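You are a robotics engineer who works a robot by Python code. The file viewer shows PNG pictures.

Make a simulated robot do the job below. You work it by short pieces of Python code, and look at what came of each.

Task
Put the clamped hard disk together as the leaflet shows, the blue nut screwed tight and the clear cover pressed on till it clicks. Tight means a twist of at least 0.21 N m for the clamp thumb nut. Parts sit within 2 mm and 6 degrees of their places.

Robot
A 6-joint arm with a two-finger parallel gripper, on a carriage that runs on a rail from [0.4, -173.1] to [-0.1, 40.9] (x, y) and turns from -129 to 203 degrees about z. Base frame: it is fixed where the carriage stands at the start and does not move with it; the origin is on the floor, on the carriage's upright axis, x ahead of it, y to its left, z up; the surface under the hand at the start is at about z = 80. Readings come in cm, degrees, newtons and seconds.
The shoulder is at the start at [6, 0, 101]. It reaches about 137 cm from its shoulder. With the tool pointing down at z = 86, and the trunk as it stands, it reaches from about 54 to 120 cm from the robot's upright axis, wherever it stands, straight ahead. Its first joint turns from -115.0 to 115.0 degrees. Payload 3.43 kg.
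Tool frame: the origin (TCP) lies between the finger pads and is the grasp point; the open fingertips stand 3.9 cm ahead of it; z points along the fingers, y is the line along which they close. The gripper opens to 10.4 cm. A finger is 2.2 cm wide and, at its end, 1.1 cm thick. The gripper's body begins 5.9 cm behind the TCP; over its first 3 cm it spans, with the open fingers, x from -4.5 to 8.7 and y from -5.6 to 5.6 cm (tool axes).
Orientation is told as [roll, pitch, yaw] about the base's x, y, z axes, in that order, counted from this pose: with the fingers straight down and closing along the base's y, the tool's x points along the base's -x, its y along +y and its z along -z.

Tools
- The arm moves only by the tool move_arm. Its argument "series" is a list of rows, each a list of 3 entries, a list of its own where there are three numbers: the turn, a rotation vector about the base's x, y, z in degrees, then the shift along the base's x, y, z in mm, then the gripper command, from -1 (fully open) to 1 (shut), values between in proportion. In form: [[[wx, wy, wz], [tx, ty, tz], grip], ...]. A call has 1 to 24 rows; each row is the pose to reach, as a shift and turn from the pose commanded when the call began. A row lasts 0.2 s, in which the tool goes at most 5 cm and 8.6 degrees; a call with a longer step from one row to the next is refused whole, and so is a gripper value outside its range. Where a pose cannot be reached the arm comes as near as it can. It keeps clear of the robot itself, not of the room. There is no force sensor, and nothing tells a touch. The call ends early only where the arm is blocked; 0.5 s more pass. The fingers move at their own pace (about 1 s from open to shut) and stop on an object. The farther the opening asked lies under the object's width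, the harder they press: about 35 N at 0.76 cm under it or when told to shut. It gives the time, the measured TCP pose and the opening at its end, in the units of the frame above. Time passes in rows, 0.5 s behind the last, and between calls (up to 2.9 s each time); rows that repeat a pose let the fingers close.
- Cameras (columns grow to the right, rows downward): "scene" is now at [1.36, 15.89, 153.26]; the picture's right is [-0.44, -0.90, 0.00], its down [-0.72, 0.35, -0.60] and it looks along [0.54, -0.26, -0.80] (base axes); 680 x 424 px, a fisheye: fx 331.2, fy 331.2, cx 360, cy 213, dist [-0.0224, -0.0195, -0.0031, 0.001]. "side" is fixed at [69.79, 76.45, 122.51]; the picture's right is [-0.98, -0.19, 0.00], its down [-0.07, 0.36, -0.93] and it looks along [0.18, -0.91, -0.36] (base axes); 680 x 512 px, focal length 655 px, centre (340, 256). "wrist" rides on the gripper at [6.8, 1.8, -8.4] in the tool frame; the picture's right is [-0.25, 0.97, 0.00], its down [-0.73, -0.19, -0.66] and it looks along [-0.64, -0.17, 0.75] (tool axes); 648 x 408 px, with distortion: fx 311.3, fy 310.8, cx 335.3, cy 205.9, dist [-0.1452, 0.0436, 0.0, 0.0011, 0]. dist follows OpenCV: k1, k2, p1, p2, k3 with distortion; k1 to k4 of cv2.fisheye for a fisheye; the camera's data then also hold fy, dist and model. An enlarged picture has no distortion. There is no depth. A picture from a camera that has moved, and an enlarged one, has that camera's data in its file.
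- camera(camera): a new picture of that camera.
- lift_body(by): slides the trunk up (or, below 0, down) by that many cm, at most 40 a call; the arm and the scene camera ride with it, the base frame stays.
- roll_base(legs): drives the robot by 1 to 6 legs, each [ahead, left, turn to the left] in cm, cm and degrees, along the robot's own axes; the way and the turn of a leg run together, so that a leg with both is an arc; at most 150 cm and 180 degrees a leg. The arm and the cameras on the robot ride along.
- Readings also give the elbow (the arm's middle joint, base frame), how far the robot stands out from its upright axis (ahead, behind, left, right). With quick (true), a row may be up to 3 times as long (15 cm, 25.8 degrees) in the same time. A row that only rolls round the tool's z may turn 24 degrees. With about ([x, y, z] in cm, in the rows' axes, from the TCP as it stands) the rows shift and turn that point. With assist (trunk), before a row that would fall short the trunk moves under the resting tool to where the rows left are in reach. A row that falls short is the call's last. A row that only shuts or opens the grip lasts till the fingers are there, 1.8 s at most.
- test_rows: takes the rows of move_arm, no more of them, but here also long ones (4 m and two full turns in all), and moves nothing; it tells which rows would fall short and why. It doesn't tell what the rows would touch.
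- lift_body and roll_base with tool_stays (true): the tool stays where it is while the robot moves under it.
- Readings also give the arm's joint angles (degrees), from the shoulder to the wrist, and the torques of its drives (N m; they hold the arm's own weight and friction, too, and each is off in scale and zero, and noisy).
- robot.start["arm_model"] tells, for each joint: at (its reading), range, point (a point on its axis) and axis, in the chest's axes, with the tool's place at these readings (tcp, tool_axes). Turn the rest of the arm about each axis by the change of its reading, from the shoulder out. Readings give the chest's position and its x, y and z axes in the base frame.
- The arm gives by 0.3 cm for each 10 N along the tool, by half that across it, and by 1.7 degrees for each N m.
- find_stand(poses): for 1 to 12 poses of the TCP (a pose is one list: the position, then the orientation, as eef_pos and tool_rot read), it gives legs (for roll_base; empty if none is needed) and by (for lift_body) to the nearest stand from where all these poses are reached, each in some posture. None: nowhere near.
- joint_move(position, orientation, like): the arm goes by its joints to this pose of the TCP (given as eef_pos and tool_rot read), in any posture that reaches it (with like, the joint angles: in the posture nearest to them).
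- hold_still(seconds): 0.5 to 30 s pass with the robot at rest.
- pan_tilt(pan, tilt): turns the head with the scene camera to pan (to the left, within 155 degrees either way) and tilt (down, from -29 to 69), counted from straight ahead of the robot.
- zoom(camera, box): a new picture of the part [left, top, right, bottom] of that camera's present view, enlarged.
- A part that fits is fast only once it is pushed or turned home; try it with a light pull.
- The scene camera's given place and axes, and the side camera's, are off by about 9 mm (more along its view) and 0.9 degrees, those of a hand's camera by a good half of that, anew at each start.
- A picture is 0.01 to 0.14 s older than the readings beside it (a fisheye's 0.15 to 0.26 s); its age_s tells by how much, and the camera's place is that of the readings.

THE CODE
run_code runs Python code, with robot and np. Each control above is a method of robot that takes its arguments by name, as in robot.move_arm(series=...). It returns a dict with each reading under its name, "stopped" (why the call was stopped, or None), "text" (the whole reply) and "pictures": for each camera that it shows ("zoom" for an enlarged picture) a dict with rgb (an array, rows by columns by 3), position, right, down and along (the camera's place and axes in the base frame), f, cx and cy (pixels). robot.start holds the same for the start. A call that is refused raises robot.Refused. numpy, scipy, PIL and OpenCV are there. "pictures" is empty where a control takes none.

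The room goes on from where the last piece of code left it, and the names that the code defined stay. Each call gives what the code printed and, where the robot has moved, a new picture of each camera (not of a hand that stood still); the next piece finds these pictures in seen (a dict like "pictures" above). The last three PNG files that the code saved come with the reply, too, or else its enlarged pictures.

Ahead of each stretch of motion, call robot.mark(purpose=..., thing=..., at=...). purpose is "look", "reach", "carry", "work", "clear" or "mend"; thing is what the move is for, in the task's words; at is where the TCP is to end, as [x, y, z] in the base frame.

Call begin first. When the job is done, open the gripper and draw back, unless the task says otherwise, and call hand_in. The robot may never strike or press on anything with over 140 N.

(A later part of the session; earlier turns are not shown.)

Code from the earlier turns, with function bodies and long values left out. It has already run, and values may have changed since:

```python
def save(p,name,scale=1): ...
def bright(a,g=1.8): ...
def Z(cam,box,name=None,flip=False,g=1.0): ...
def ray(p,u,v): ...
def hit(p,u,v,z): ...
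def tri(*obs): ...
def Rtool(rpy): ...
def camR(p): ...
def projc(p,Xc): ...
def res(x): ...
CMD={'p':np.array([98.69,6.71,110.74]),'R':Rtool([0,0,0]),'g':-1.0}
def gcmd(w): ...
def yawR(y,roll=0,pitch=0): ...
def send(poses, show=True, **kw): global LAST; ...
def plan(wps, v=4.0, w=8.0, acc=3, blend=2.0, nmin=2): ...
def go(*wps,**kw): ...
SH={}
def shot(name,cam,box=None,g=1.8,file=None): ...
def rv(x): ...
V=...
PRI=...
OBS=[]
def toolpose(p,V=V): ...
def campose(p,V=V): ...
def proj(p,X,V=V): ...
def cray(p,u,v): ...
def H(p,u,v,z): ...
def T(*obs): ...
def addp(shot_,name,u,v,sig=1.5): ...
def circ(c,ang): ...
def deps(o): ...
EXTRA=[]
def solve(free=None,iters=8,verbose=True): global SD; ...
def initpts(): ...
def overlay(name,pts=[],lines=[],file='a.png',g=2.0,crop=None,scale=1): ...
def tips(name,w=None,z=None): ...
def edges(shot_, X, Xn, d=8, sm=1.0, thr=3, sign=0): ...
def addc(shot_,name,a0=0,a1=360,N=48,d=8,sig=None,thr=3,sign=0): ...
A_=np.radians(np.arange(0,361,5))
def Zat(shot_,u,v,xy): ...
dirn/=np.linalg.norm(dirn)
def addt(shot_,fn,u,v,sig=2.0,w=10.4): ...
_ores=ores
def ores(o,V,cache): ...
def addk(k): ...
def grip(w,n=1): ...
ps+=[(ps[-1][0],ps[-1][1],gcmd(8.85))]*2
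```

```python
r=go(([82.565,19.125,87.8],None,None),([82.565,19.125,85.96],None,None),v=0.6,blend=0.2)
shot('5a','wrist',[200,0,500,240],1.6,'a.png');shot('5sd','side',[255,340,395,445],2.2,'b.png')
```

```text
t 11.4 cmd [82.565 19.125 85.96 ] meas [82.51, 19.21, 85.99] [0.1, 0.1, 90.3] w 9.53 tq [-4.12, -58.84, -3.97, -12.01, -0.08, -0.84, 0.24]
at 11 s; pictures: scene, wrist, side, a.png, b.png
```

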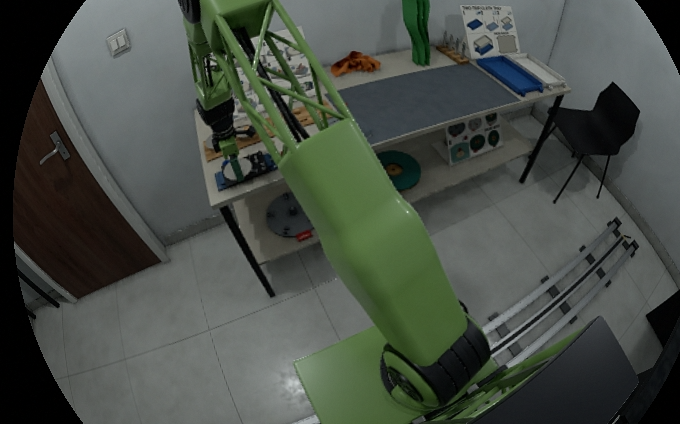

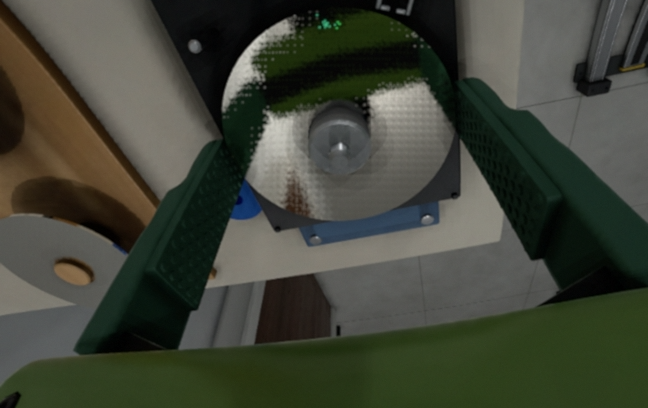

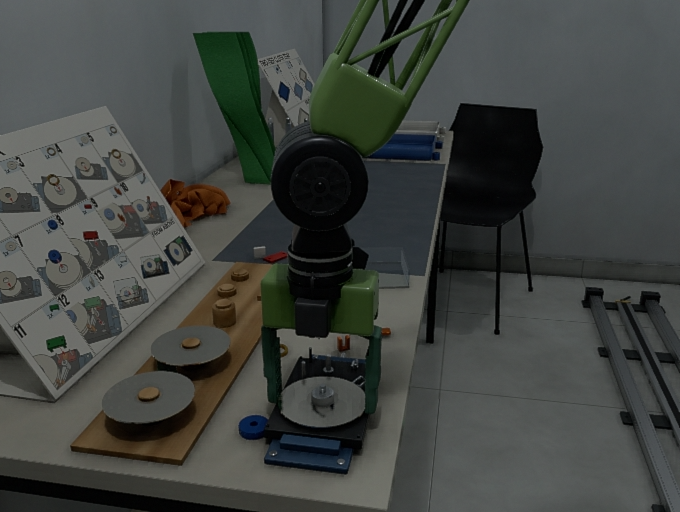

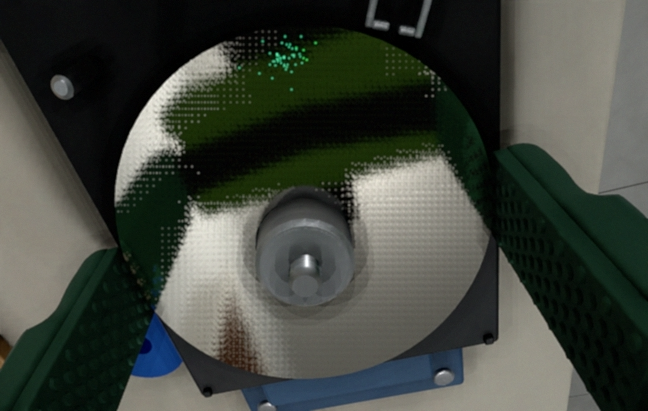

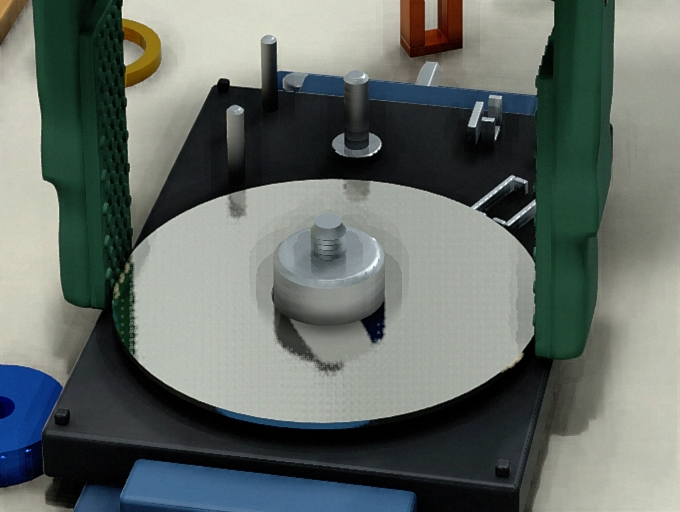

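```python
addp('5a','spin',306,286,1);addp('5a','pin1',62,88,1);addp('5a','boltPM',443,378,1.5);addp('5a','boltPP',267,407,2)
V['r1o']=np.r_[V['ring1'],1.6];V['r1i']=np.r_[V['ring1'],1.25]
solve(verbose=False)
addc('1c','r1o',0,360,24,d=4);addc('1c','r1i',0,360,24,d=4);addc('sd1','r1o',180,360,16,d=4);addc('sd1','r1i',10,170,16,d=3)
solve(verbose=False)
for n in('wrist','side','k4','spin','pin1','r1o','r1i'): print(n,V[n],SD[n])
overlay('1c',lines=[circ(V['r1o'],A_),circ(V['r1i'],A_)],file='a.png',crop=(30,150,190,300),scale=3,g=1.3)
overlay('sd1',lines=[circ(V['r1o'],A_),circ(V['r1i'],A_),circ(V['r1o']-[0,0,.45,0],A_)],file='b.png',crop=(100,10,230,100),scale=5)
```

```text
wrist [ 0.489 -0.284  0.18  -0.797 -0.265  0.481] [0.106 0.125 0.127 0.036 0.037 0.041]
side [ 0.382 -0.098 -0.08  -0.638  0.728  0.223] [0.131 0.103 0.127 0.166 0.194 0.181]
k4 [ 0.018  0.006  0.075  0.02  -0.009  0.023] [0.145 0.147 0.185 0.041 0.041 0.046]
spin [82.528 19.147 84.451] [0.042 0.051 0.063]
pin1 [85.896 14.148 83.942] [0.043 0.041 0.067]
r1o [91.773  5.949 80.369  1.656] [0.04  0.045 0.053 0.011]
r1i [91.77   5.945 80.37   1.239] [0.04  0.044 0.053 0.01 ]
at 11 s; pictures: a.png, b.png
```

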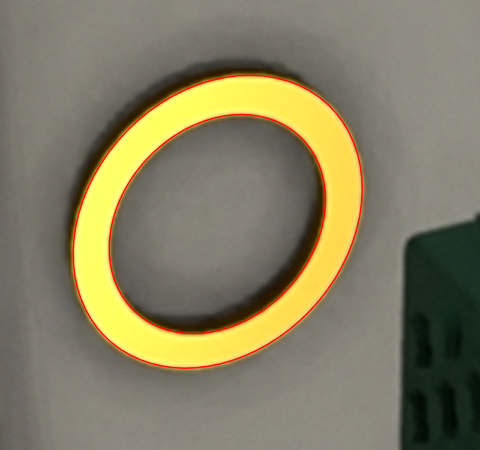

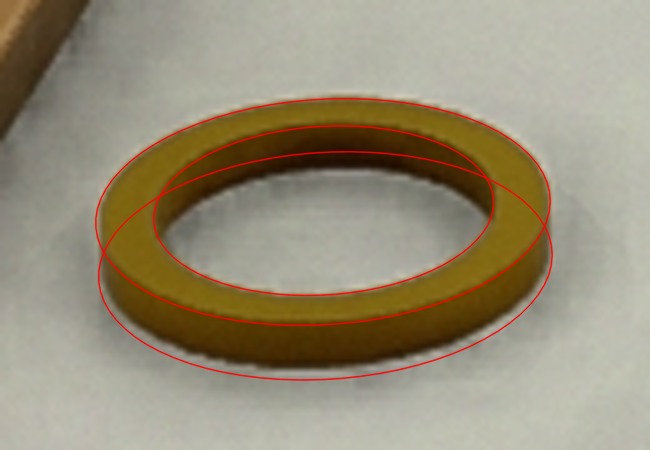

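```python
robot.mark(purpose='clear',thing='first platter',at=[82.56,19.12,90.0])
c=CMD['p'].copy()
grip(10.2)
robot.mark(purpose='reach',thing='first spacer ring',at=[91.78,5.95,83.96])
r=go(([c[0],c[1],90.5],None,None),([91.78,5.95,89.5],yawR(25),gcmd(4.2)),([91.78,5.95,85.3],None,None),v=3.5,blend=1.5)
shot('6w','wrist');shot('6a','wrist',[270,50,420,180],1.5,'a.png');shot('6sd','side',[230,310,330,385],2.2,'b.png');shot('6sdh','side',[270,360,380,440],2.2,'c.png')
```

```text
t 12.0 cmd [82.565 19.125 85.96 ] meas [82.51, 19.21, 85.99] [0.1, 0.1, 90.3] w 10.19 tq [-3.8, -60.28, -3.85, -11.42, 0.18, -0.84, 0.2]
t 15.1 cmd [91.78  5.95 85.3 ] meas [91.73, 5.97, 85.21] [0.2, 0.1, 25.2] w 4.21 tq [-2.68, -65.17, -4.41, -13.2, 0.0, -0.82, 0.15]
at 15 s; pictures: scene, wrist, side, a.png, b.png, c.png
```

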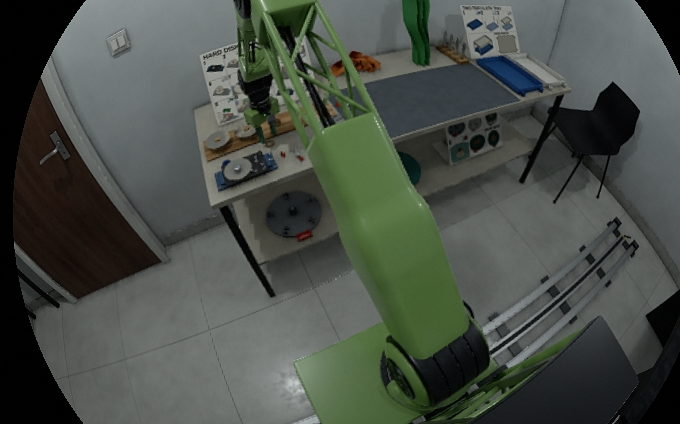

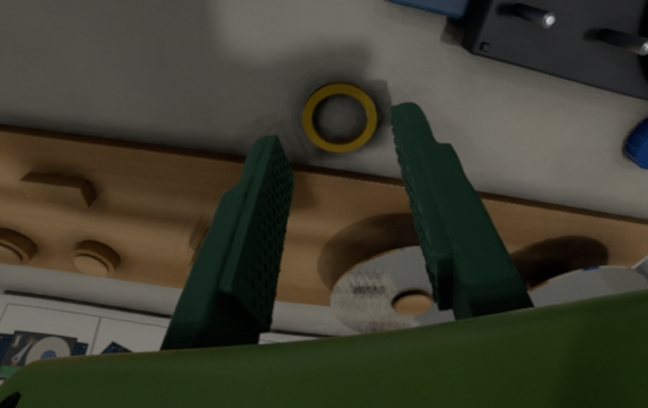

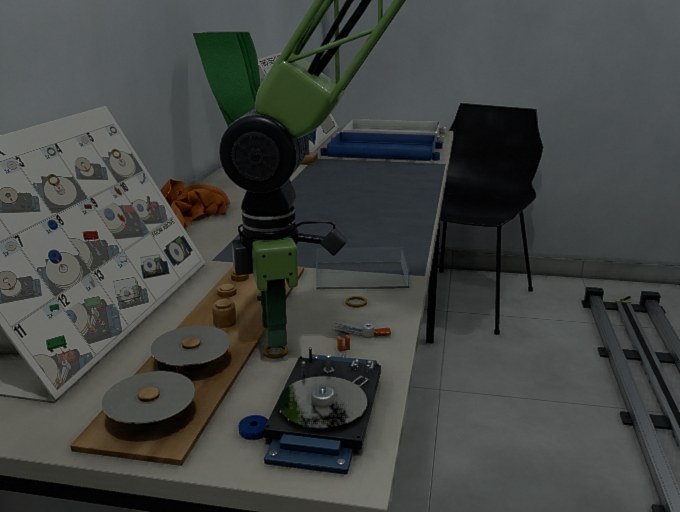

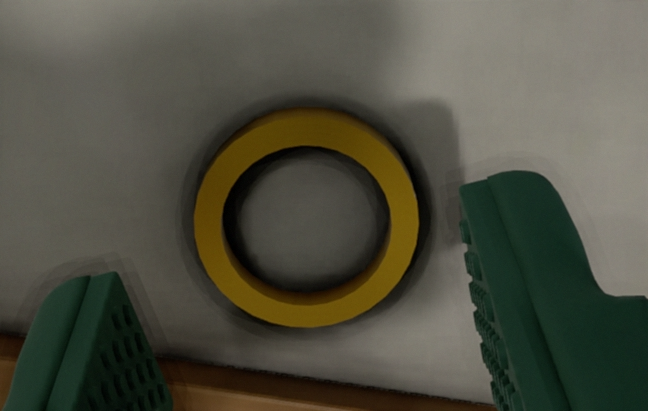

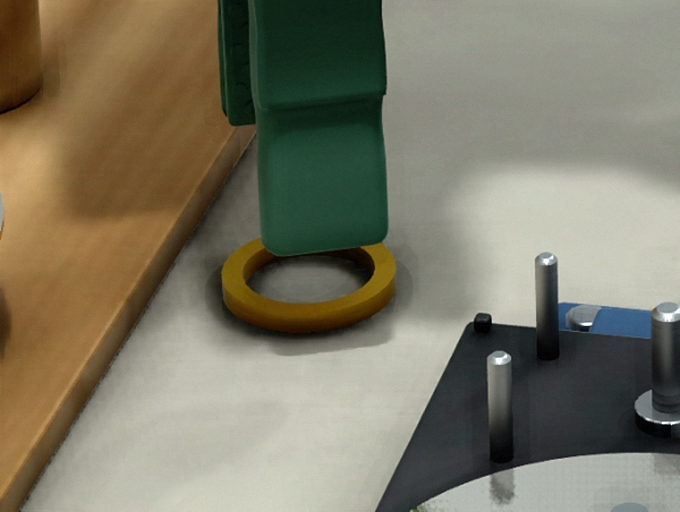

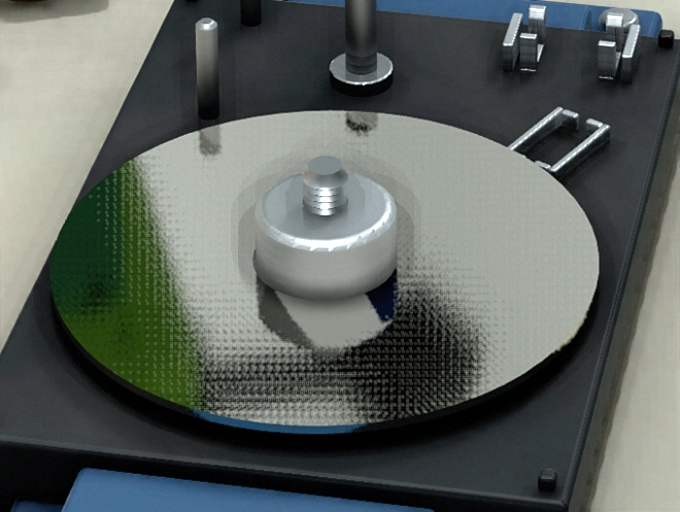

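```python
def zoomat(name,cam,X,half,g=1.8,file=None):
    # enlarged picture round world point X; half = half-width in full-picture px
    p=shot(name+'_f',cam); u,v=proj(p,X)[0]; h,w=p['rgb'].shape[:2]
    hh=half*h/w
    box=[max(0,u-half),max(0,v-hh),min(w,u+half),min(h,v+hh)]
    return shot(name,cam,box,g,file)
shot('6p','wrist',[470,0,648,80],2.2,'c.png')
addc('6a','r1o',-70,110,16,d=6);addc('6a','r1i',120,290,16,d=6)
V['P1']=np.array([82.53,19.15,82.48,4.75]);PRI['P1']=(V['P1'].copy(),np.array([1,1,1,.005]))
addc('6sdh','P1',200,365,24,d=8)
solve(verbose=False)
for n in('wrist','k%d'%SH['6a']['k'],'spin','r1o','r1i','P1'): print(n,V[n],SD[n])
print(Zat('6sdh',325,110,V['spin'][:2]-dirn*4.75))
print(proj('6p',[V['pin1'],V['pin2']]))
overlay('6a',[tips('6a',4.2)],[circ(V['r1o'],A_),circ(V['r1i'],A_)],file='a.png')
overlay('6sdh',[],[circ(V['P1'],A_),circ(np.r_[V['spin'][:2],82.46,4.75],A_)],file='b.png')
```

```text
wrist [ 0.472 -0.289  0.182 -0.799 -0.272  0.485] [0.104 0.121 0.126 0.035 0.036 0.04 ]
k6 [-0.018  0.007  0.    -0.002 -0.033 -0.016] [0.147 0.147 0.25  0.038 0.037 0.049]
spin [82.534 19.156 84.447] [0.04  0.048 0.062]
r1o [91.779  5.964 80.376  1.656] [0.036 0.037 0.05  0.009]
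r1i [91.77   5.961 80.375  1.242] [0.035 0.037 0.051 0.008]
P1 [82.574 19.104 82.536  4.75 ] [0.078 0.289 0.177 0.005]
[83.582 14.523 82.572]
[[648.132 195.999]
 [283.662 111.284]]
at 15 s; pictures: c.png, a.png, b.png
```

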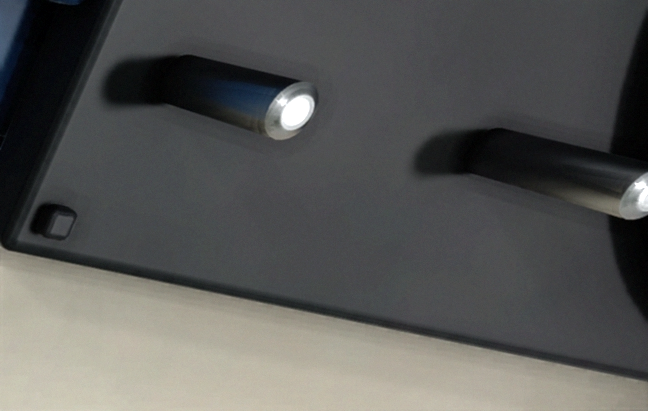

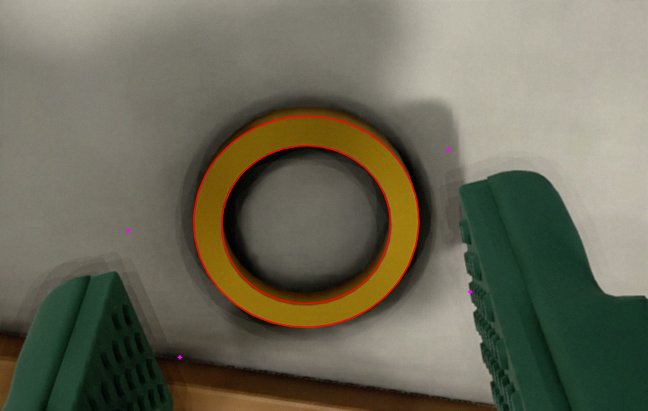

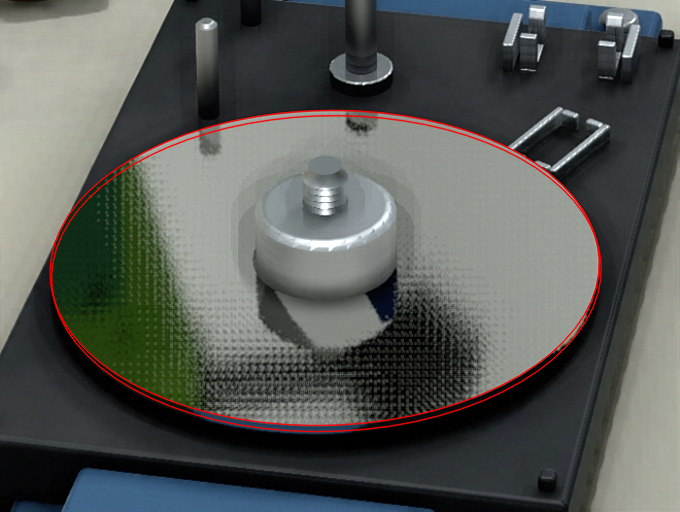

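```python
def toolray(shot_,u,v):
    p=SH[shot_]; o,d=ray(cray(p,u,v),u,v); Rt,pt=toolpose(p); return Rt.T@(o-pt),Rt.T@d
def thit(shot_,u,v,ax,val):
    o,d=toolray(shot_,u,v); return o+d*(val-o[ax])/d[ax]
print(thit('6a',118,272,0,1.057),thit('6a',460,186,0,1.057))
shot('6f','wrist',[220,90,460,330],2.5,'a.png')
S=V['spin'][:2]
print('flange front top/bottom',Zat('sd_hub',322,349,S+dirn*1.6),Zat('sd_hub',322,374,S+dirn*1.6))
print('hub front bottom, chamfer low, top',Zat('sd_hub',321,327,S+dirn*1.2),Zat('sd_hub',321,250,S+dirn*1.2),Zat('sd_hub',321,235,S+dirn*1.1),Zat('sd_hub',321,138,S-dirn*1.1))
Rt,pt=toolpose(SH['6sd'])
def fingerbox(name,w,z):
    Rt,pt=toolpose(SH[name]); L=[]
    for sy in(-1,1):
        L.append(np.array([pt+Rt@np.array([x,sy*y,z]) for x,y in((1.1,w/2+.09),(1.1,w/2+1.1),(-1.1,w/2+1.1),(-1.1,w/2+.09),(1.1,w/2+.09))]))
    return L
overlay('6sd',[],fingerbox('6sd',4.2,3.9),file='b.png')
shot('6sd2','side',[220,220,360,360],2.5,'c.png')
```

```text
[ 1.057 -2.142  2.704] [1.057 2.205 2.762]
flange front top/bottom [82.179 20.717 82.333] [82.184 20.718 81.967]
hub front bottom, chamfer low, top [82.277 20.329 82.378] [82.263 20.325 83.503] [82.283 20.227 83.653] [82.759 18.079 83.632]
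at 15 s; pictures: a.png, b.png, c.png
```

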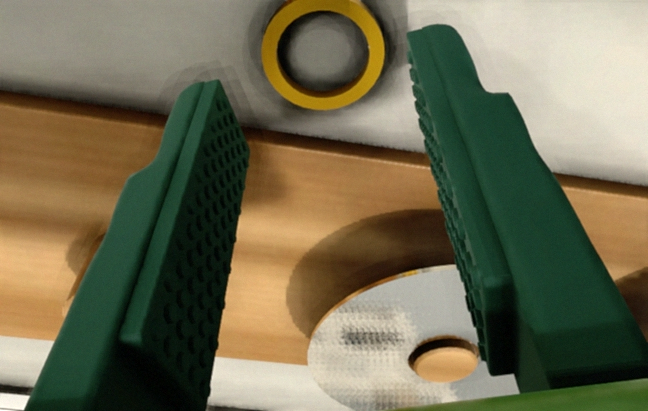

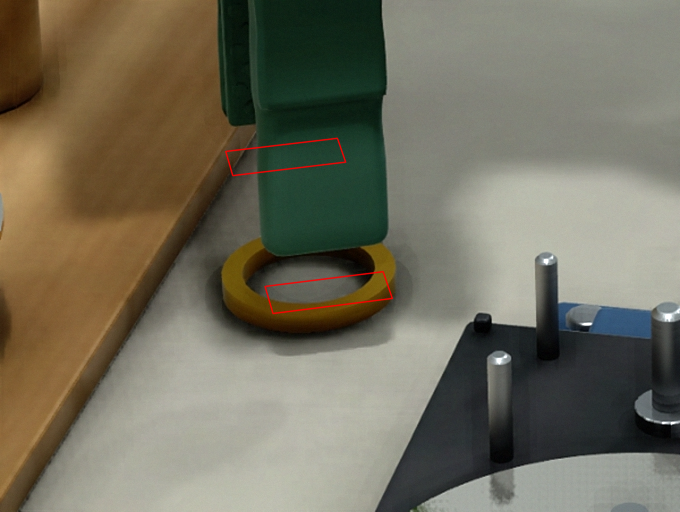

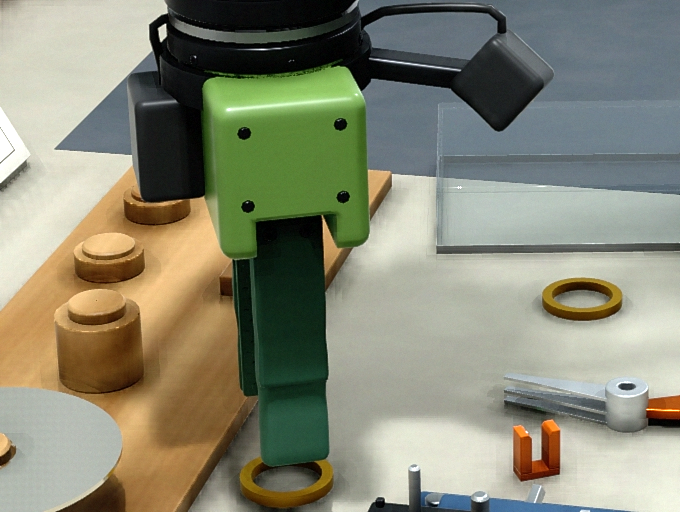

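```python
V['fing']=np.r_[V['fing'],0.189];PRI['fing']=(np.array([5.2,1.1,3.9,0.19]),np.array([.08,.05,.03,.05]))
def tipz(w,V=V): return V['fing'][2]-V['fing'][3]*(10.4-w)
def ores(o,V,cache):
    if o['kind']=='tool':
        p=SH[o['shot']];R,t=campose(p,V);Rt,pt=toolpose(p,V); sx,sy=o['name']; f=V['fing']; w=o.get('w',10.4)
        X=pt+Rt@np.array([sx*f[1],sy*(f[0]-5.2+w/2),tipz(w,V)])
        return (projc(p,(X-t)@R)[0]-o['uv'])/o['sig']
    return _ores(o,V,cache)
def tips(name,w=10.4):
    Rt,pt=toolpose(SH[name]); f=V['fing']; hw=w/2+f[0]-5.2
    return np.array([pt+Rt@np.array([sx*f[1],sy*hw,tipz(w)]) for sx in(-1,1) for sy in(-1,1)])
addt('6a',(1,-1),119,271,2,4.2);addt('6a',(1,1),459,185,2,4.2);addt('6f',(-1,-1),250,151,2,4.2)
addp('6p','pin2',295,111,1.5);addp('6sd','pin1',499,356,1);addp('6sd','pin2',546,258,1)
solve(verbose=False)
for n in('wrist','side','fing','k6','spin','pin1','pin2','r1o','r1i','P1','pl1','pl2'): print(n,V[n],SD[n])
overlay('6sd',[],fingerbox('6sd',4.2,tipz(4.2)),file='b.png');overlay('6a',[tips('6a',4.2)],[circ(V['r1o'],A_)],file='a.png')
print(tipz(4.2),tipz(3.75),tipz(3.3))
```

```text
wrist [ 0.443 -0.319  0.189 -0.783 -0.29   0.476] [0.1   0.117 0.118 0.032 0.03  0.045]
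side [ 0.361 -0.126 -0.086 -0.618  0.672  0.175] [0.124 0.098 0.121 0.16  0.18  0.176]
fing [5.285 1.058 3.9   0.181] [0.013 0.014 0.03  0.008]
k6 [-0.017  0.002 -0.01   0.012 -0.033 -0.017] [0.147 0.143 0.201 0.035 0.036 0.046]
spin [82.545 19.141 84.473] [0.038 0.047 0.064]
pin1 [85.902 14.144 83.976] [0.036 0.039 0.065]
pin2 [85.901 10.749 83.966] [0.033 0.05  0.054]
r1o [91.782  5.948 80.405  1.654] [0.035 0.037 0.055 0.009]
r1i [91.774  5.946 80.404  1.241] [0.034 0.036 0.055 0.008]
P1 [82.6   19.025 82.521  4.75 ] [0.077 0.288 0.178 0.005]
pl1 [100.536  23.033  83.568   4.751] [0.05  0.045 0.061 0.012]
pl2 [100.555  11.845  83.579   4.752] [0.037 0.038 0.052 0.01 ]
2.777034220397515 2.6955457899377118 2.6140573594779077
at 15 s; pictures: b.png, a.png
```

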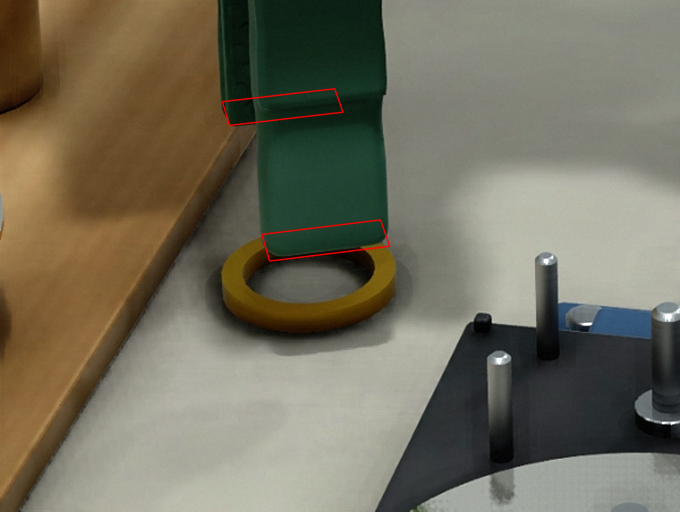

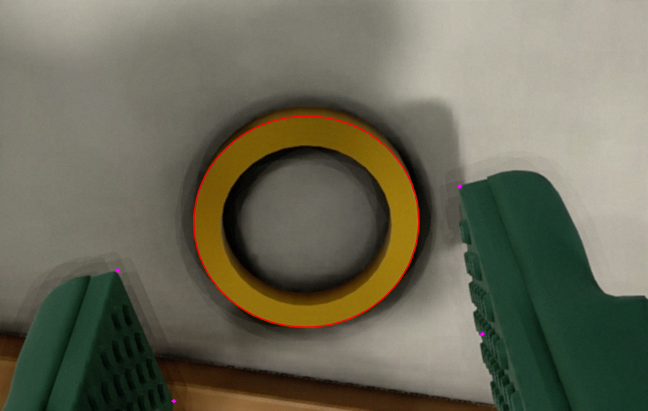

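```python
ps=plan([([91.77,5.98,82.78],None,gcmd(3.75))],v=1.2)
ps+=[(np.array([91.77,5.98,82.71]),ps[-1][1],gcmd(2.6))]*3
r=send(ps)
shot('7a','wrist',[270,80,420,210],1.5,'c.png')
if 2.95<r['gripper_width']<3.45:
    robot.mark(purpose='carry',thing='first spacer ring',at=[82.55,19.14,85.3])
    r=go(([91.77,5.98,89.0],None,None),([82.55,19.14,89.0],None,None),([82.55,19.14,87.4],None,None),v=3.2,blend=1.5)
    shot('8w','wrist');shot('8a','wrist',[270,80,420,210],1.8,'a.png');shot('8sd','side',[280,345,370,420],2.2,'b.png')
```

```text
t 17.3 cmd [91.77  5.98 82.71] meas [91.56, 5.96, 82.73] [0.2, 0.2, 25.2] w 3.31 tq [-3.81, -64.67, -3.98, -12.32, 0.08, -0.72, 0.23]
t 19.8 cmd [82.55 19.14 87.4 ] meas [82.48, 19.13, 87.45] [0.3, 0.2, 25.2] w 3.31 tq [-3.79, -59.77, -4.2, -12.03, 0.09, -0.86, 0.27]
at 20 s; pictures: scene, wrist, side, c.png, a.png, b.png
```

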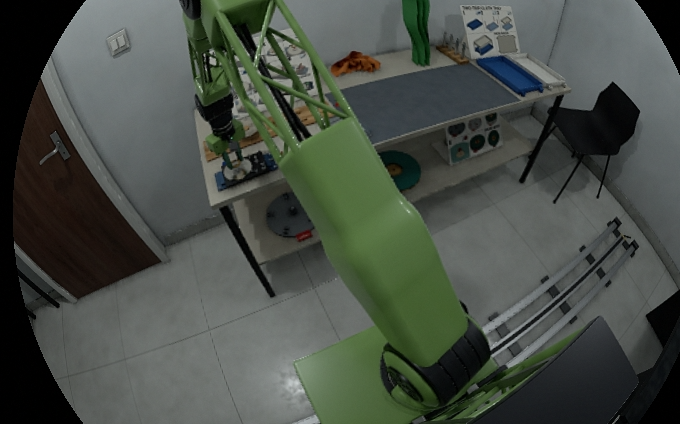

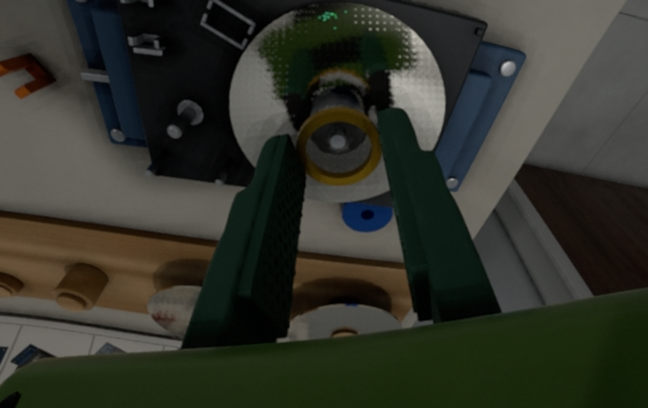

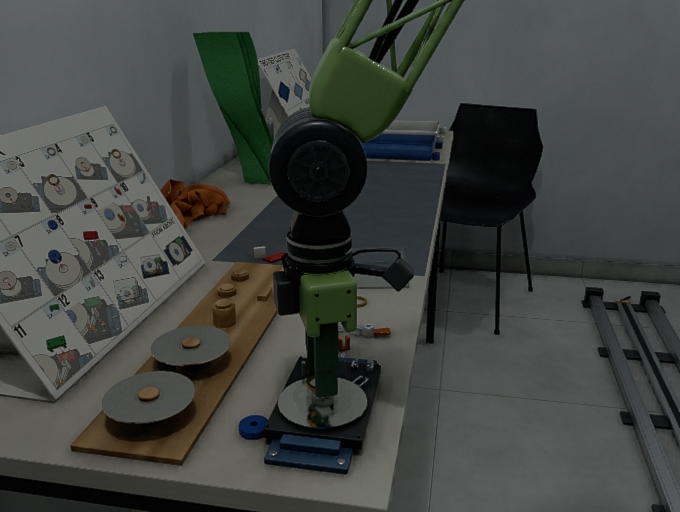

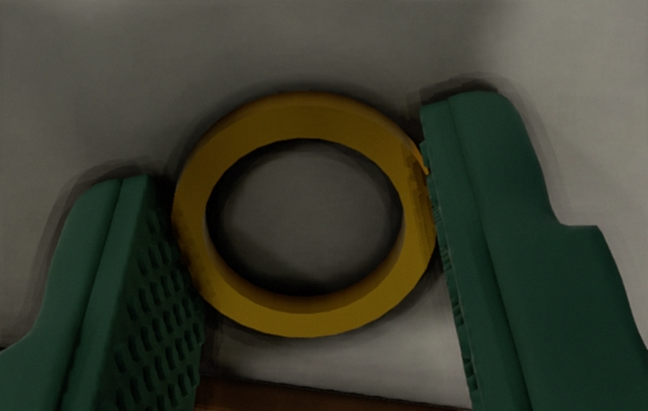

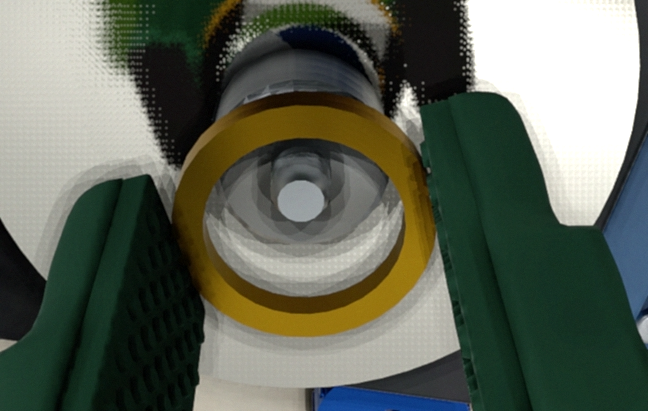

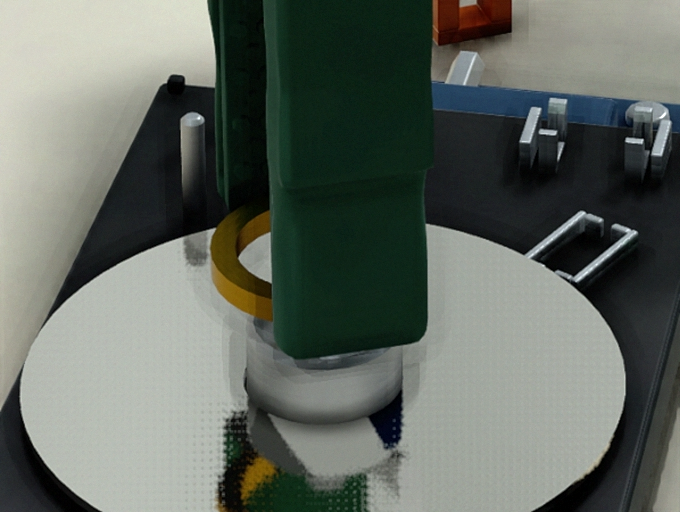

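```python
shot('8b','wrist',[110,0,270,100],2.2,'b.png');shot('8c','wrist',[110,90,270,195],2.2,'c.png');shot('8d','wrist',[320,180,480,240]);shot('8e','wrist',[0,30,110,110]);shot('8f','wrist',[430,10,540,110])
addp('8a','spin',300,201,1.5)
k=SH['8a']['k']
V['h8o']=np.array([82.55,19.14,85.12,1.654]);V['h8i']=np.array([82.55,19.14,85.12,1.241])
PRI['h8o']=(V['h8o'].copy(),np.array([1,1,.1,.005]));PRI['h8i']=(V['h8i'].copy(),np.array([1,1,.1,.005]))
solve(verbose=False)
addc('8a','h8o',-25,75,16,d=8);addc('8a','h8i',140,270,16,d=8);addc('8sd','h8o',-70,10,10,d=5)
EXTRA.append((lambda V:(V['h8o'][:3]-V['h8i'][:3])/0.01,['h8o','h8i']))
solve(verbose=False)
for n in('wrist','k%d'%k,'spin','h8o','h8i'): print(n,V[n],SD[n])
overlay('8a',[V['spin']],[circ(V['h8o'],A_),circ(V['h8i'],A_)],file='a.png')
print(proj('8c',[V['pivot'],V['pin1'],V['pin2'],V['boltMP']]))
```

```text
wrist [ 0.448 -0.318  0.156 -0.785 -0.292  0.473] [0.098 0.115 0.115 0.031 0.029 0.042]
k8 [ 0.009  0.     0.001  0.018  0.033 -0.02 ] [0.147 0.147 0.25  0.038 0.038 0.044]
spin [82.535 19.116 84.513] [0.035 0.038 0.05 ]
h8o [82.604 19.174 85.091  1.654] [0.039 0.04  0.046 0.005]
h8i [82.604 19.173 85.091  1.242] [0.038 0.04  0.047 0.005]
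[[281.399 177.647]
 [457.816 368.355]
 [179.856 328.638]
 [ 46.668 181.278]]
at 20 s; pictures: b.png, c.png, a.png
```

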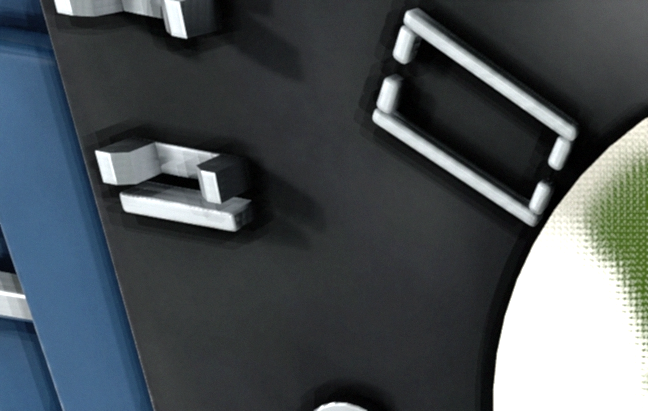

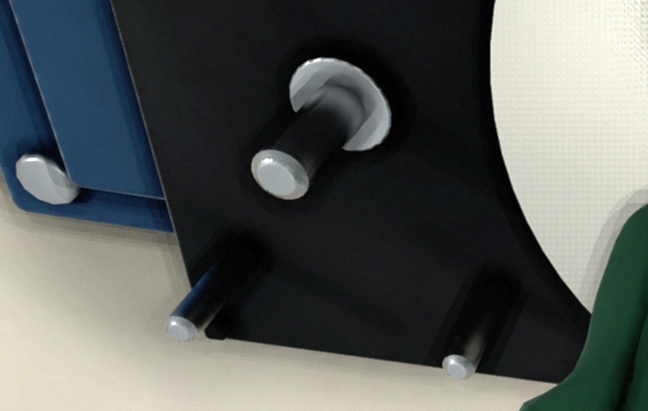

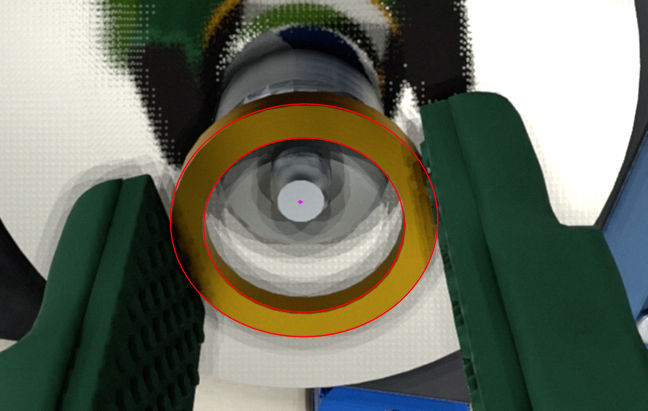

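```python
addp('8c','pivot',276,178,1.5);addp('8c','pin1',457,369,1.5);addp('8c','pin2',178,330,1.5);addp('8c','boltMP',42,179,2)
solve(verbose=False)
for n in('wrist','side','k%d'%k,'spin','h8o','h8i','pivot','pin1','pin2','nut'): print(n,V[n],SD[n])
for o in OBS:
    r_=ores(o,V,{})
    if np.sqrt((r_**2).mean())>1.3: print('  big',o['shot'],o['name'],r_[:4]*o['sig'])
overlay('8d',[V['nut']],file='a.png');overlay('8f',[V['boltPM'],V['boltPP']],file='b.png');overlay('8e',file='c.png')
```

```text
wrist [ 0.425 -0.322  0.145 -0.784 -0.298  0.472] [0.093 0.114 0.111 0.031 0.028 0.042]
side [ 0.377 -0.09  -0.025 -0.655  0.56   0.205] [0.115 0.093 0.113 0.15  0.152 0.163]
k8 [ 0.07  -0.018  0.004  0.024  0.036 -0.035] [0.128 0.143 0.158 0.038 0.036 0.04 ]
spin [82.531 19.118 84.519] [0.034 0.038 0.048]
h8o [82.602 19.177 85.091  1.654] [0.038 0.038 0.045 0.005]
h8i [82.602 19.176 85.092  1.242] [0.038 0.037 0.046 0.005]
pivot [83.363 12.419 84.203] [0.038 0.043 0.056]
pin1 [85.886 14.141 84.026] [0.032 0.033 0.047]
pin2 [85.9   10.725 84.002] [0.031 0.038 0.045]
nut [89.312 22.254 80.981] [0.055 0.068 0.069]
at 20 s; pictures: a.png, b.png, c.png
```

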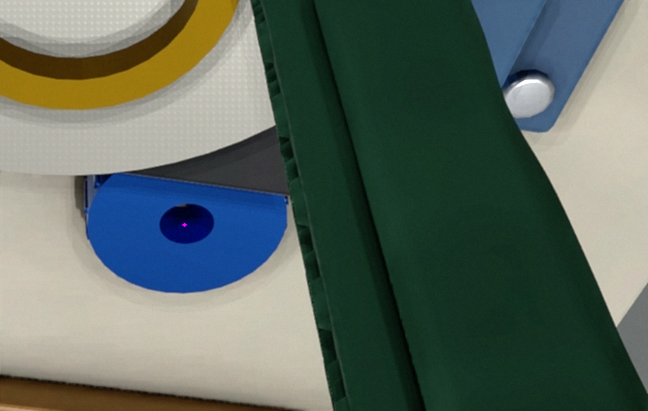

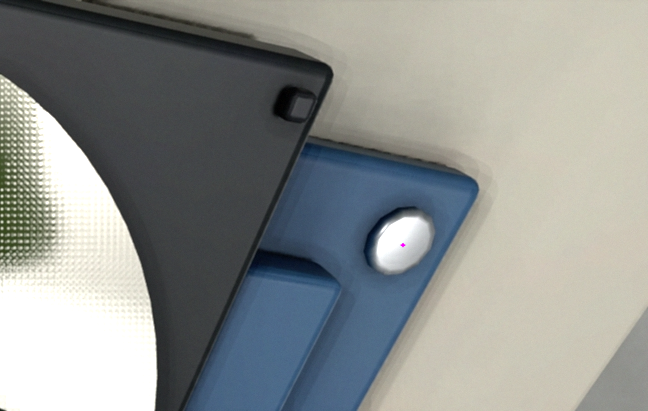

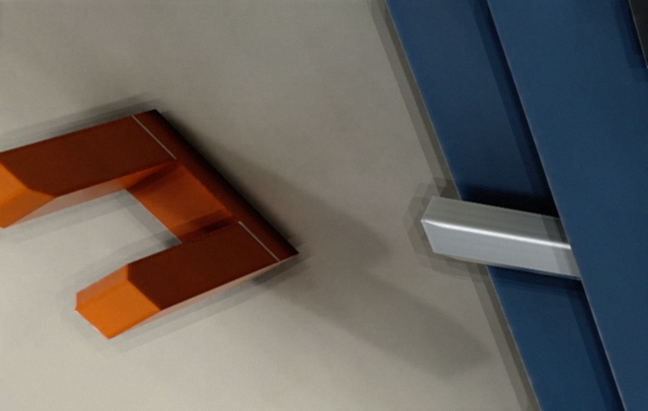

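```python
addp('8d','nut',187,223,2);addp('8f','boltPM',402,241,3)
r=go(([82.485,19.085,86.9],None,None),([82.485,19.085,85.31],None,None),v=0.55,blend=0.2)
shot('9a','wrist',[270,80,420,210],1.8,'a.png');shot('9sd','side',[280,355,370,430],2.2,'b.png')
```

```text
t 21.2 cmd [82.485 19.085 85.31 ] meas [82.38, 19.24, 85.16] [0.2, 0.2, 25.2] w 3.31 tq [-3.43, -61.44, -4.21, -10.84, 0.14, -0.86, 0.14]
at 21 s; pictures: scene, wrist, side, a.png, b.png
```

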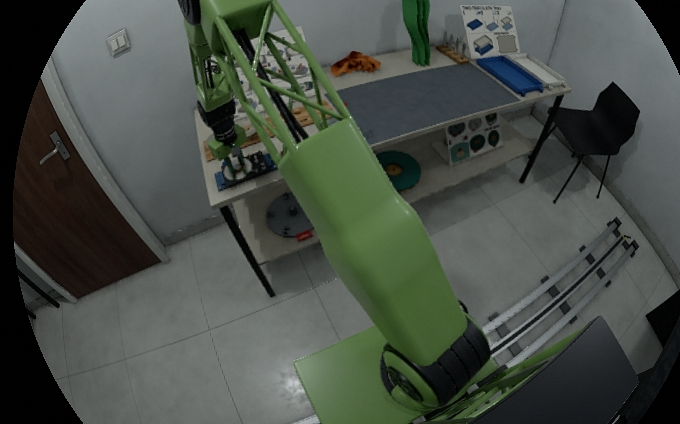

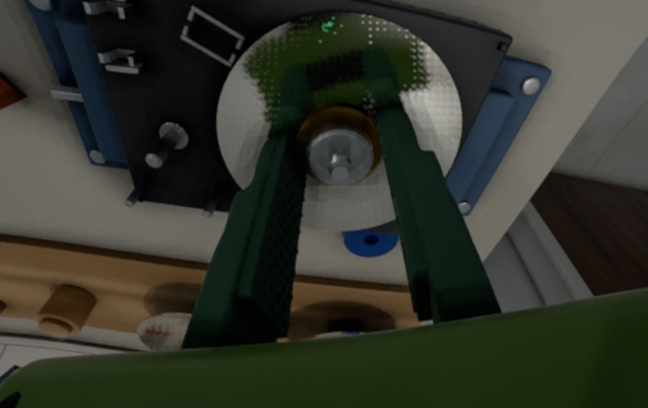

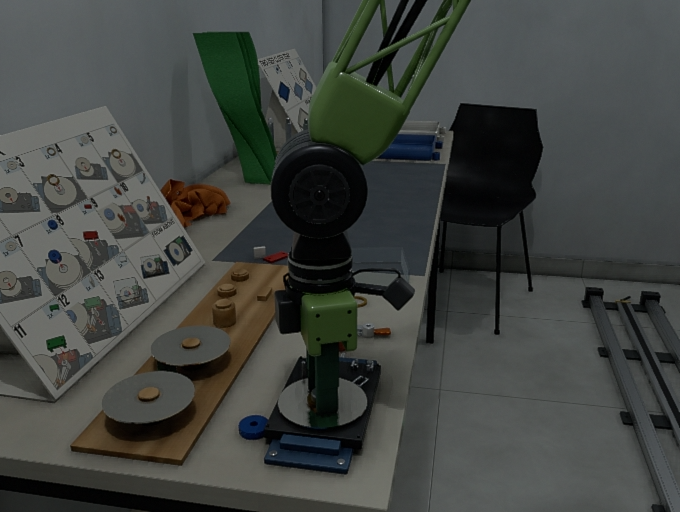

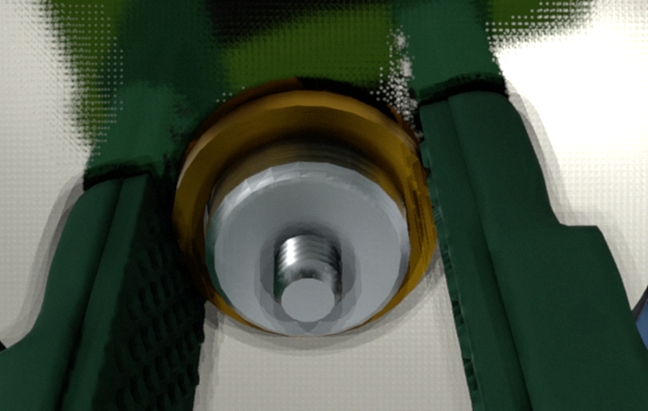

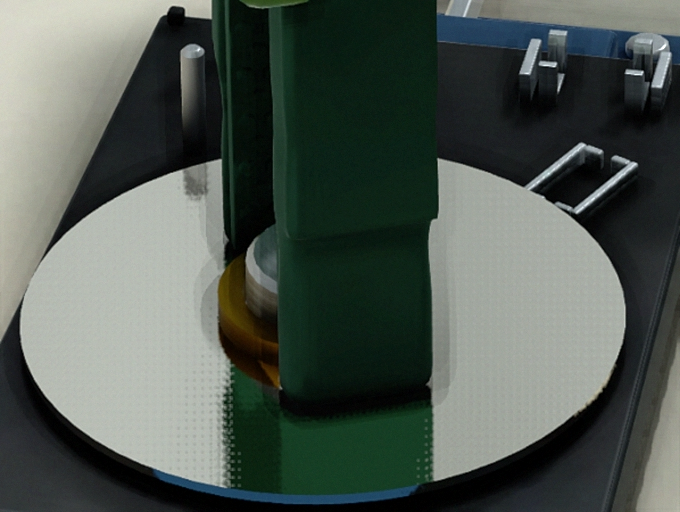

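```python
shot('9b','wrist',[70,0,260,100]);shot('9c','wrist',[80,110,250,230])
addp('9a','spin',307.5,300,1.5)
robot.mark(purpose='clear',thing='first spacer ring',at=[82.5,19.1,89.0])
c=CMD['p'].copy()
send([(c+[0,0,0.05],CMD['R'],gcmd(3.8))]*2,show=False)
robot.mark(purpose='reach',thing='second platter',at=[100.56,11.85,87.04])
r=go(([c[0],c[1],90.5],None,gcmd(4.4)),([100.57,11.85,91.5],yawR(89.8),gcmd(10.0)),([100.57,11.85,88.6],None,None),v=3.5,blend=1.5)
shot('10w','wrist');shot('10a','wrist',[200,0,500,240],1.4,'a.png');shot('10sd','side',[130,300,260,390],2.2,'b.png');shot('10sdh','side',[270,360,380,440],2.2,'c.png')
```

```text
t 25.1 cmd [100.57  11.85  88.6 ] meas [100.3, 11.77, 88.58] [0.0, 0.1, 89.7] w 9.94 tq [-3.86, -67.99, -3.84, -15.59, 0.04, -0.84, 0.21]
at 25 s; pictures: scene, wrist, side, a.png, b.png, c.png
```

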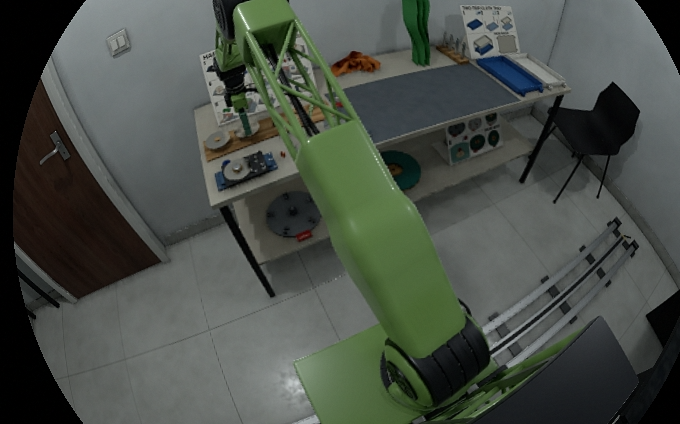

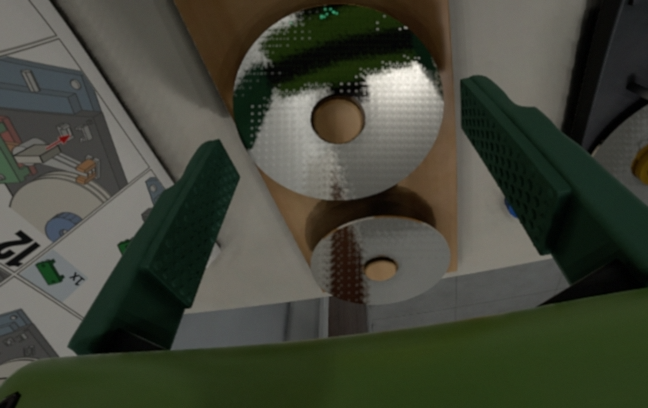

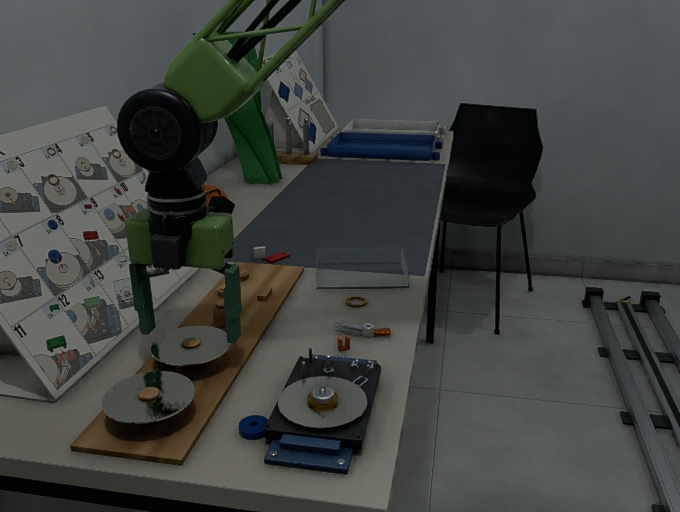

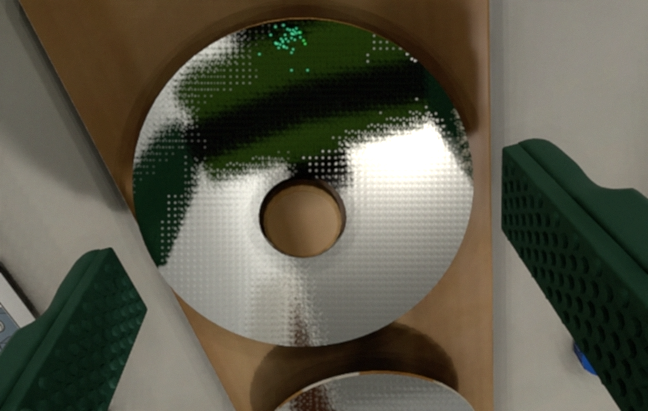

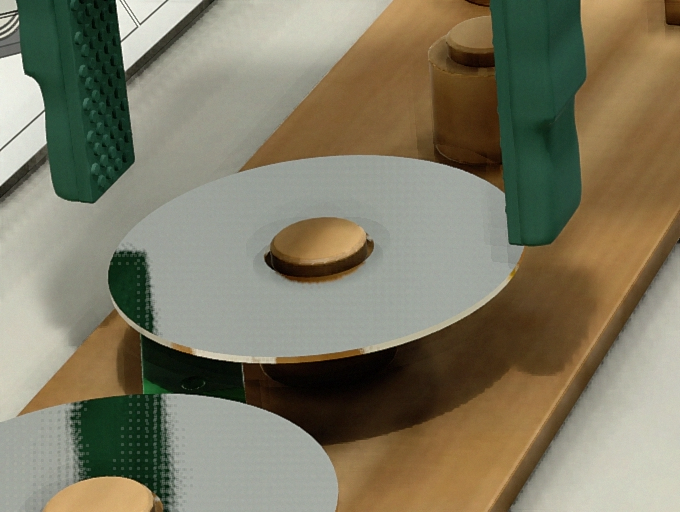

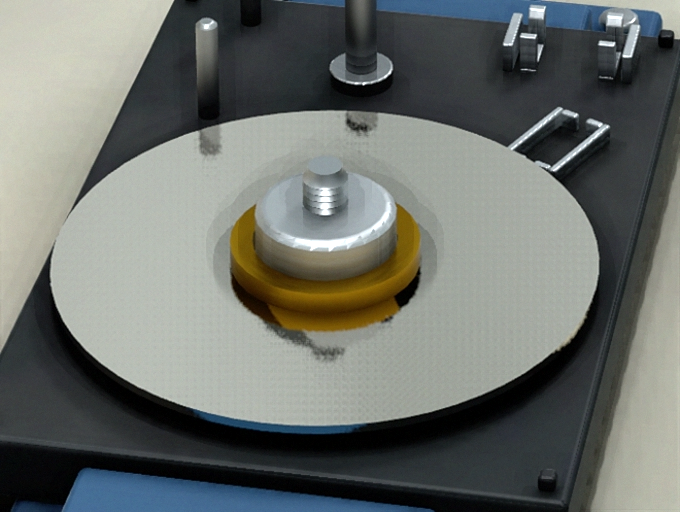

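```python
def show(*names):
    for n in names: print(n,V[n],SD.get(n))
def kk(s): return 'k%d'%SH[s]['k']
addc('10a','pl2',-30,210,36,d=7)
addt('10sd',(-1,-1),93,203,2,9.94);addt('10sd',(1,-1),134,161,2,9.94);addt('10sd',(-1,1),508,243,2,9.94)
solve(verbose=False);show(kk('10a'),'pl2','pl1','spin','wrist')
overlay('10a',[tips('10a',9.94)],[circ(V['pl2'],A_)],file='a.png',g=1.4)
```

```text
k11 [-0.034  0.061  0.023 -0.065 -0.051  0.046] [0.143 0.133 0.223 0.031 0.034 0.03 ]
pl2 [100.55   11.857  83.592   4.751] [0.03  0.033 0.043 0.01 ]
pl1 [100.513  23.042  83.588   4.751] [0.039 0.037 0.047 0.011]
spin [82.53  19.131 84.507] [0.031 0.032 0.045]
wrist [ 0.423 -0.327  0.145 -0.781 -0.296  0.467] [0.092 0.109 0.108 0.029 0.027 0.04 ]
at 25 s; pictures: a.png
```

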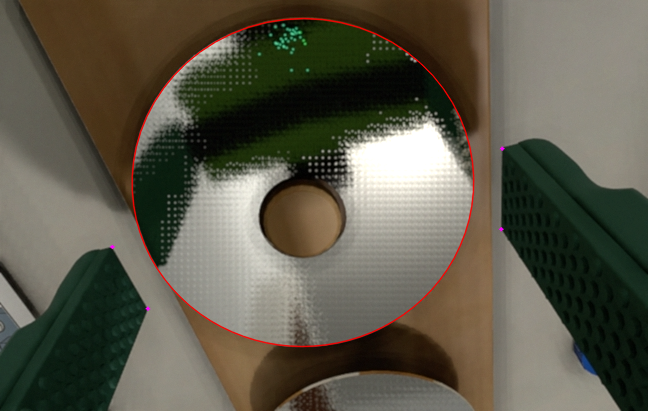

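```python
ps=plan([([100.61,11.90,87.0],None,None)],v=1.5)
ps+=[(ps[-1][0],ps[-1][1],gcmd(8.85))]*2
r=send(ps)
shot('11a','wrist',[200,0,500,240])
if 9.2<r['gripper_width']<9.7:
    robot.mark(purpose='carry',thing='second platter',at=[82.55,19.13,86.5])
    r=go(([100.61,11.90,90.5],None,None),([82.56,19.13,90.5],None,None),([82.56,19.13,88.4],None,None),v=3.0,blend=1.5)
    shot('12w','wrist');shot('12a','wrist',[200,0,500,240],1.4,'a.png');shot('12sd','side',[255,330,395,435],2.2,'b.png');shot('12h','wrist',[290,90,390,180],1.6,'c.png')
    shot('12g','side',[130,320,230,400])
```

```text
t 27.2 cmd [100.61  11.9   87.  ] meas [100.43, 11.83, 86.96] [0.0, 0.1, 89.7] w 9.49 tq [-4.08, -69.39, -4.13, -15.24, 0.09, -0.76, 0.21]
t 29.9 cmd [82.56 19.13 88.4 ] meas [82.6, 19.01, 88.4] [0.0, 0.1, 89.7] w 9.49 tq [-4.43, -58.78, -4.35, -11.59, -0.02, -0.83, 0.23]
at 30 s; pictures: scene, wrist, side, a.png, b.png, c.png
```

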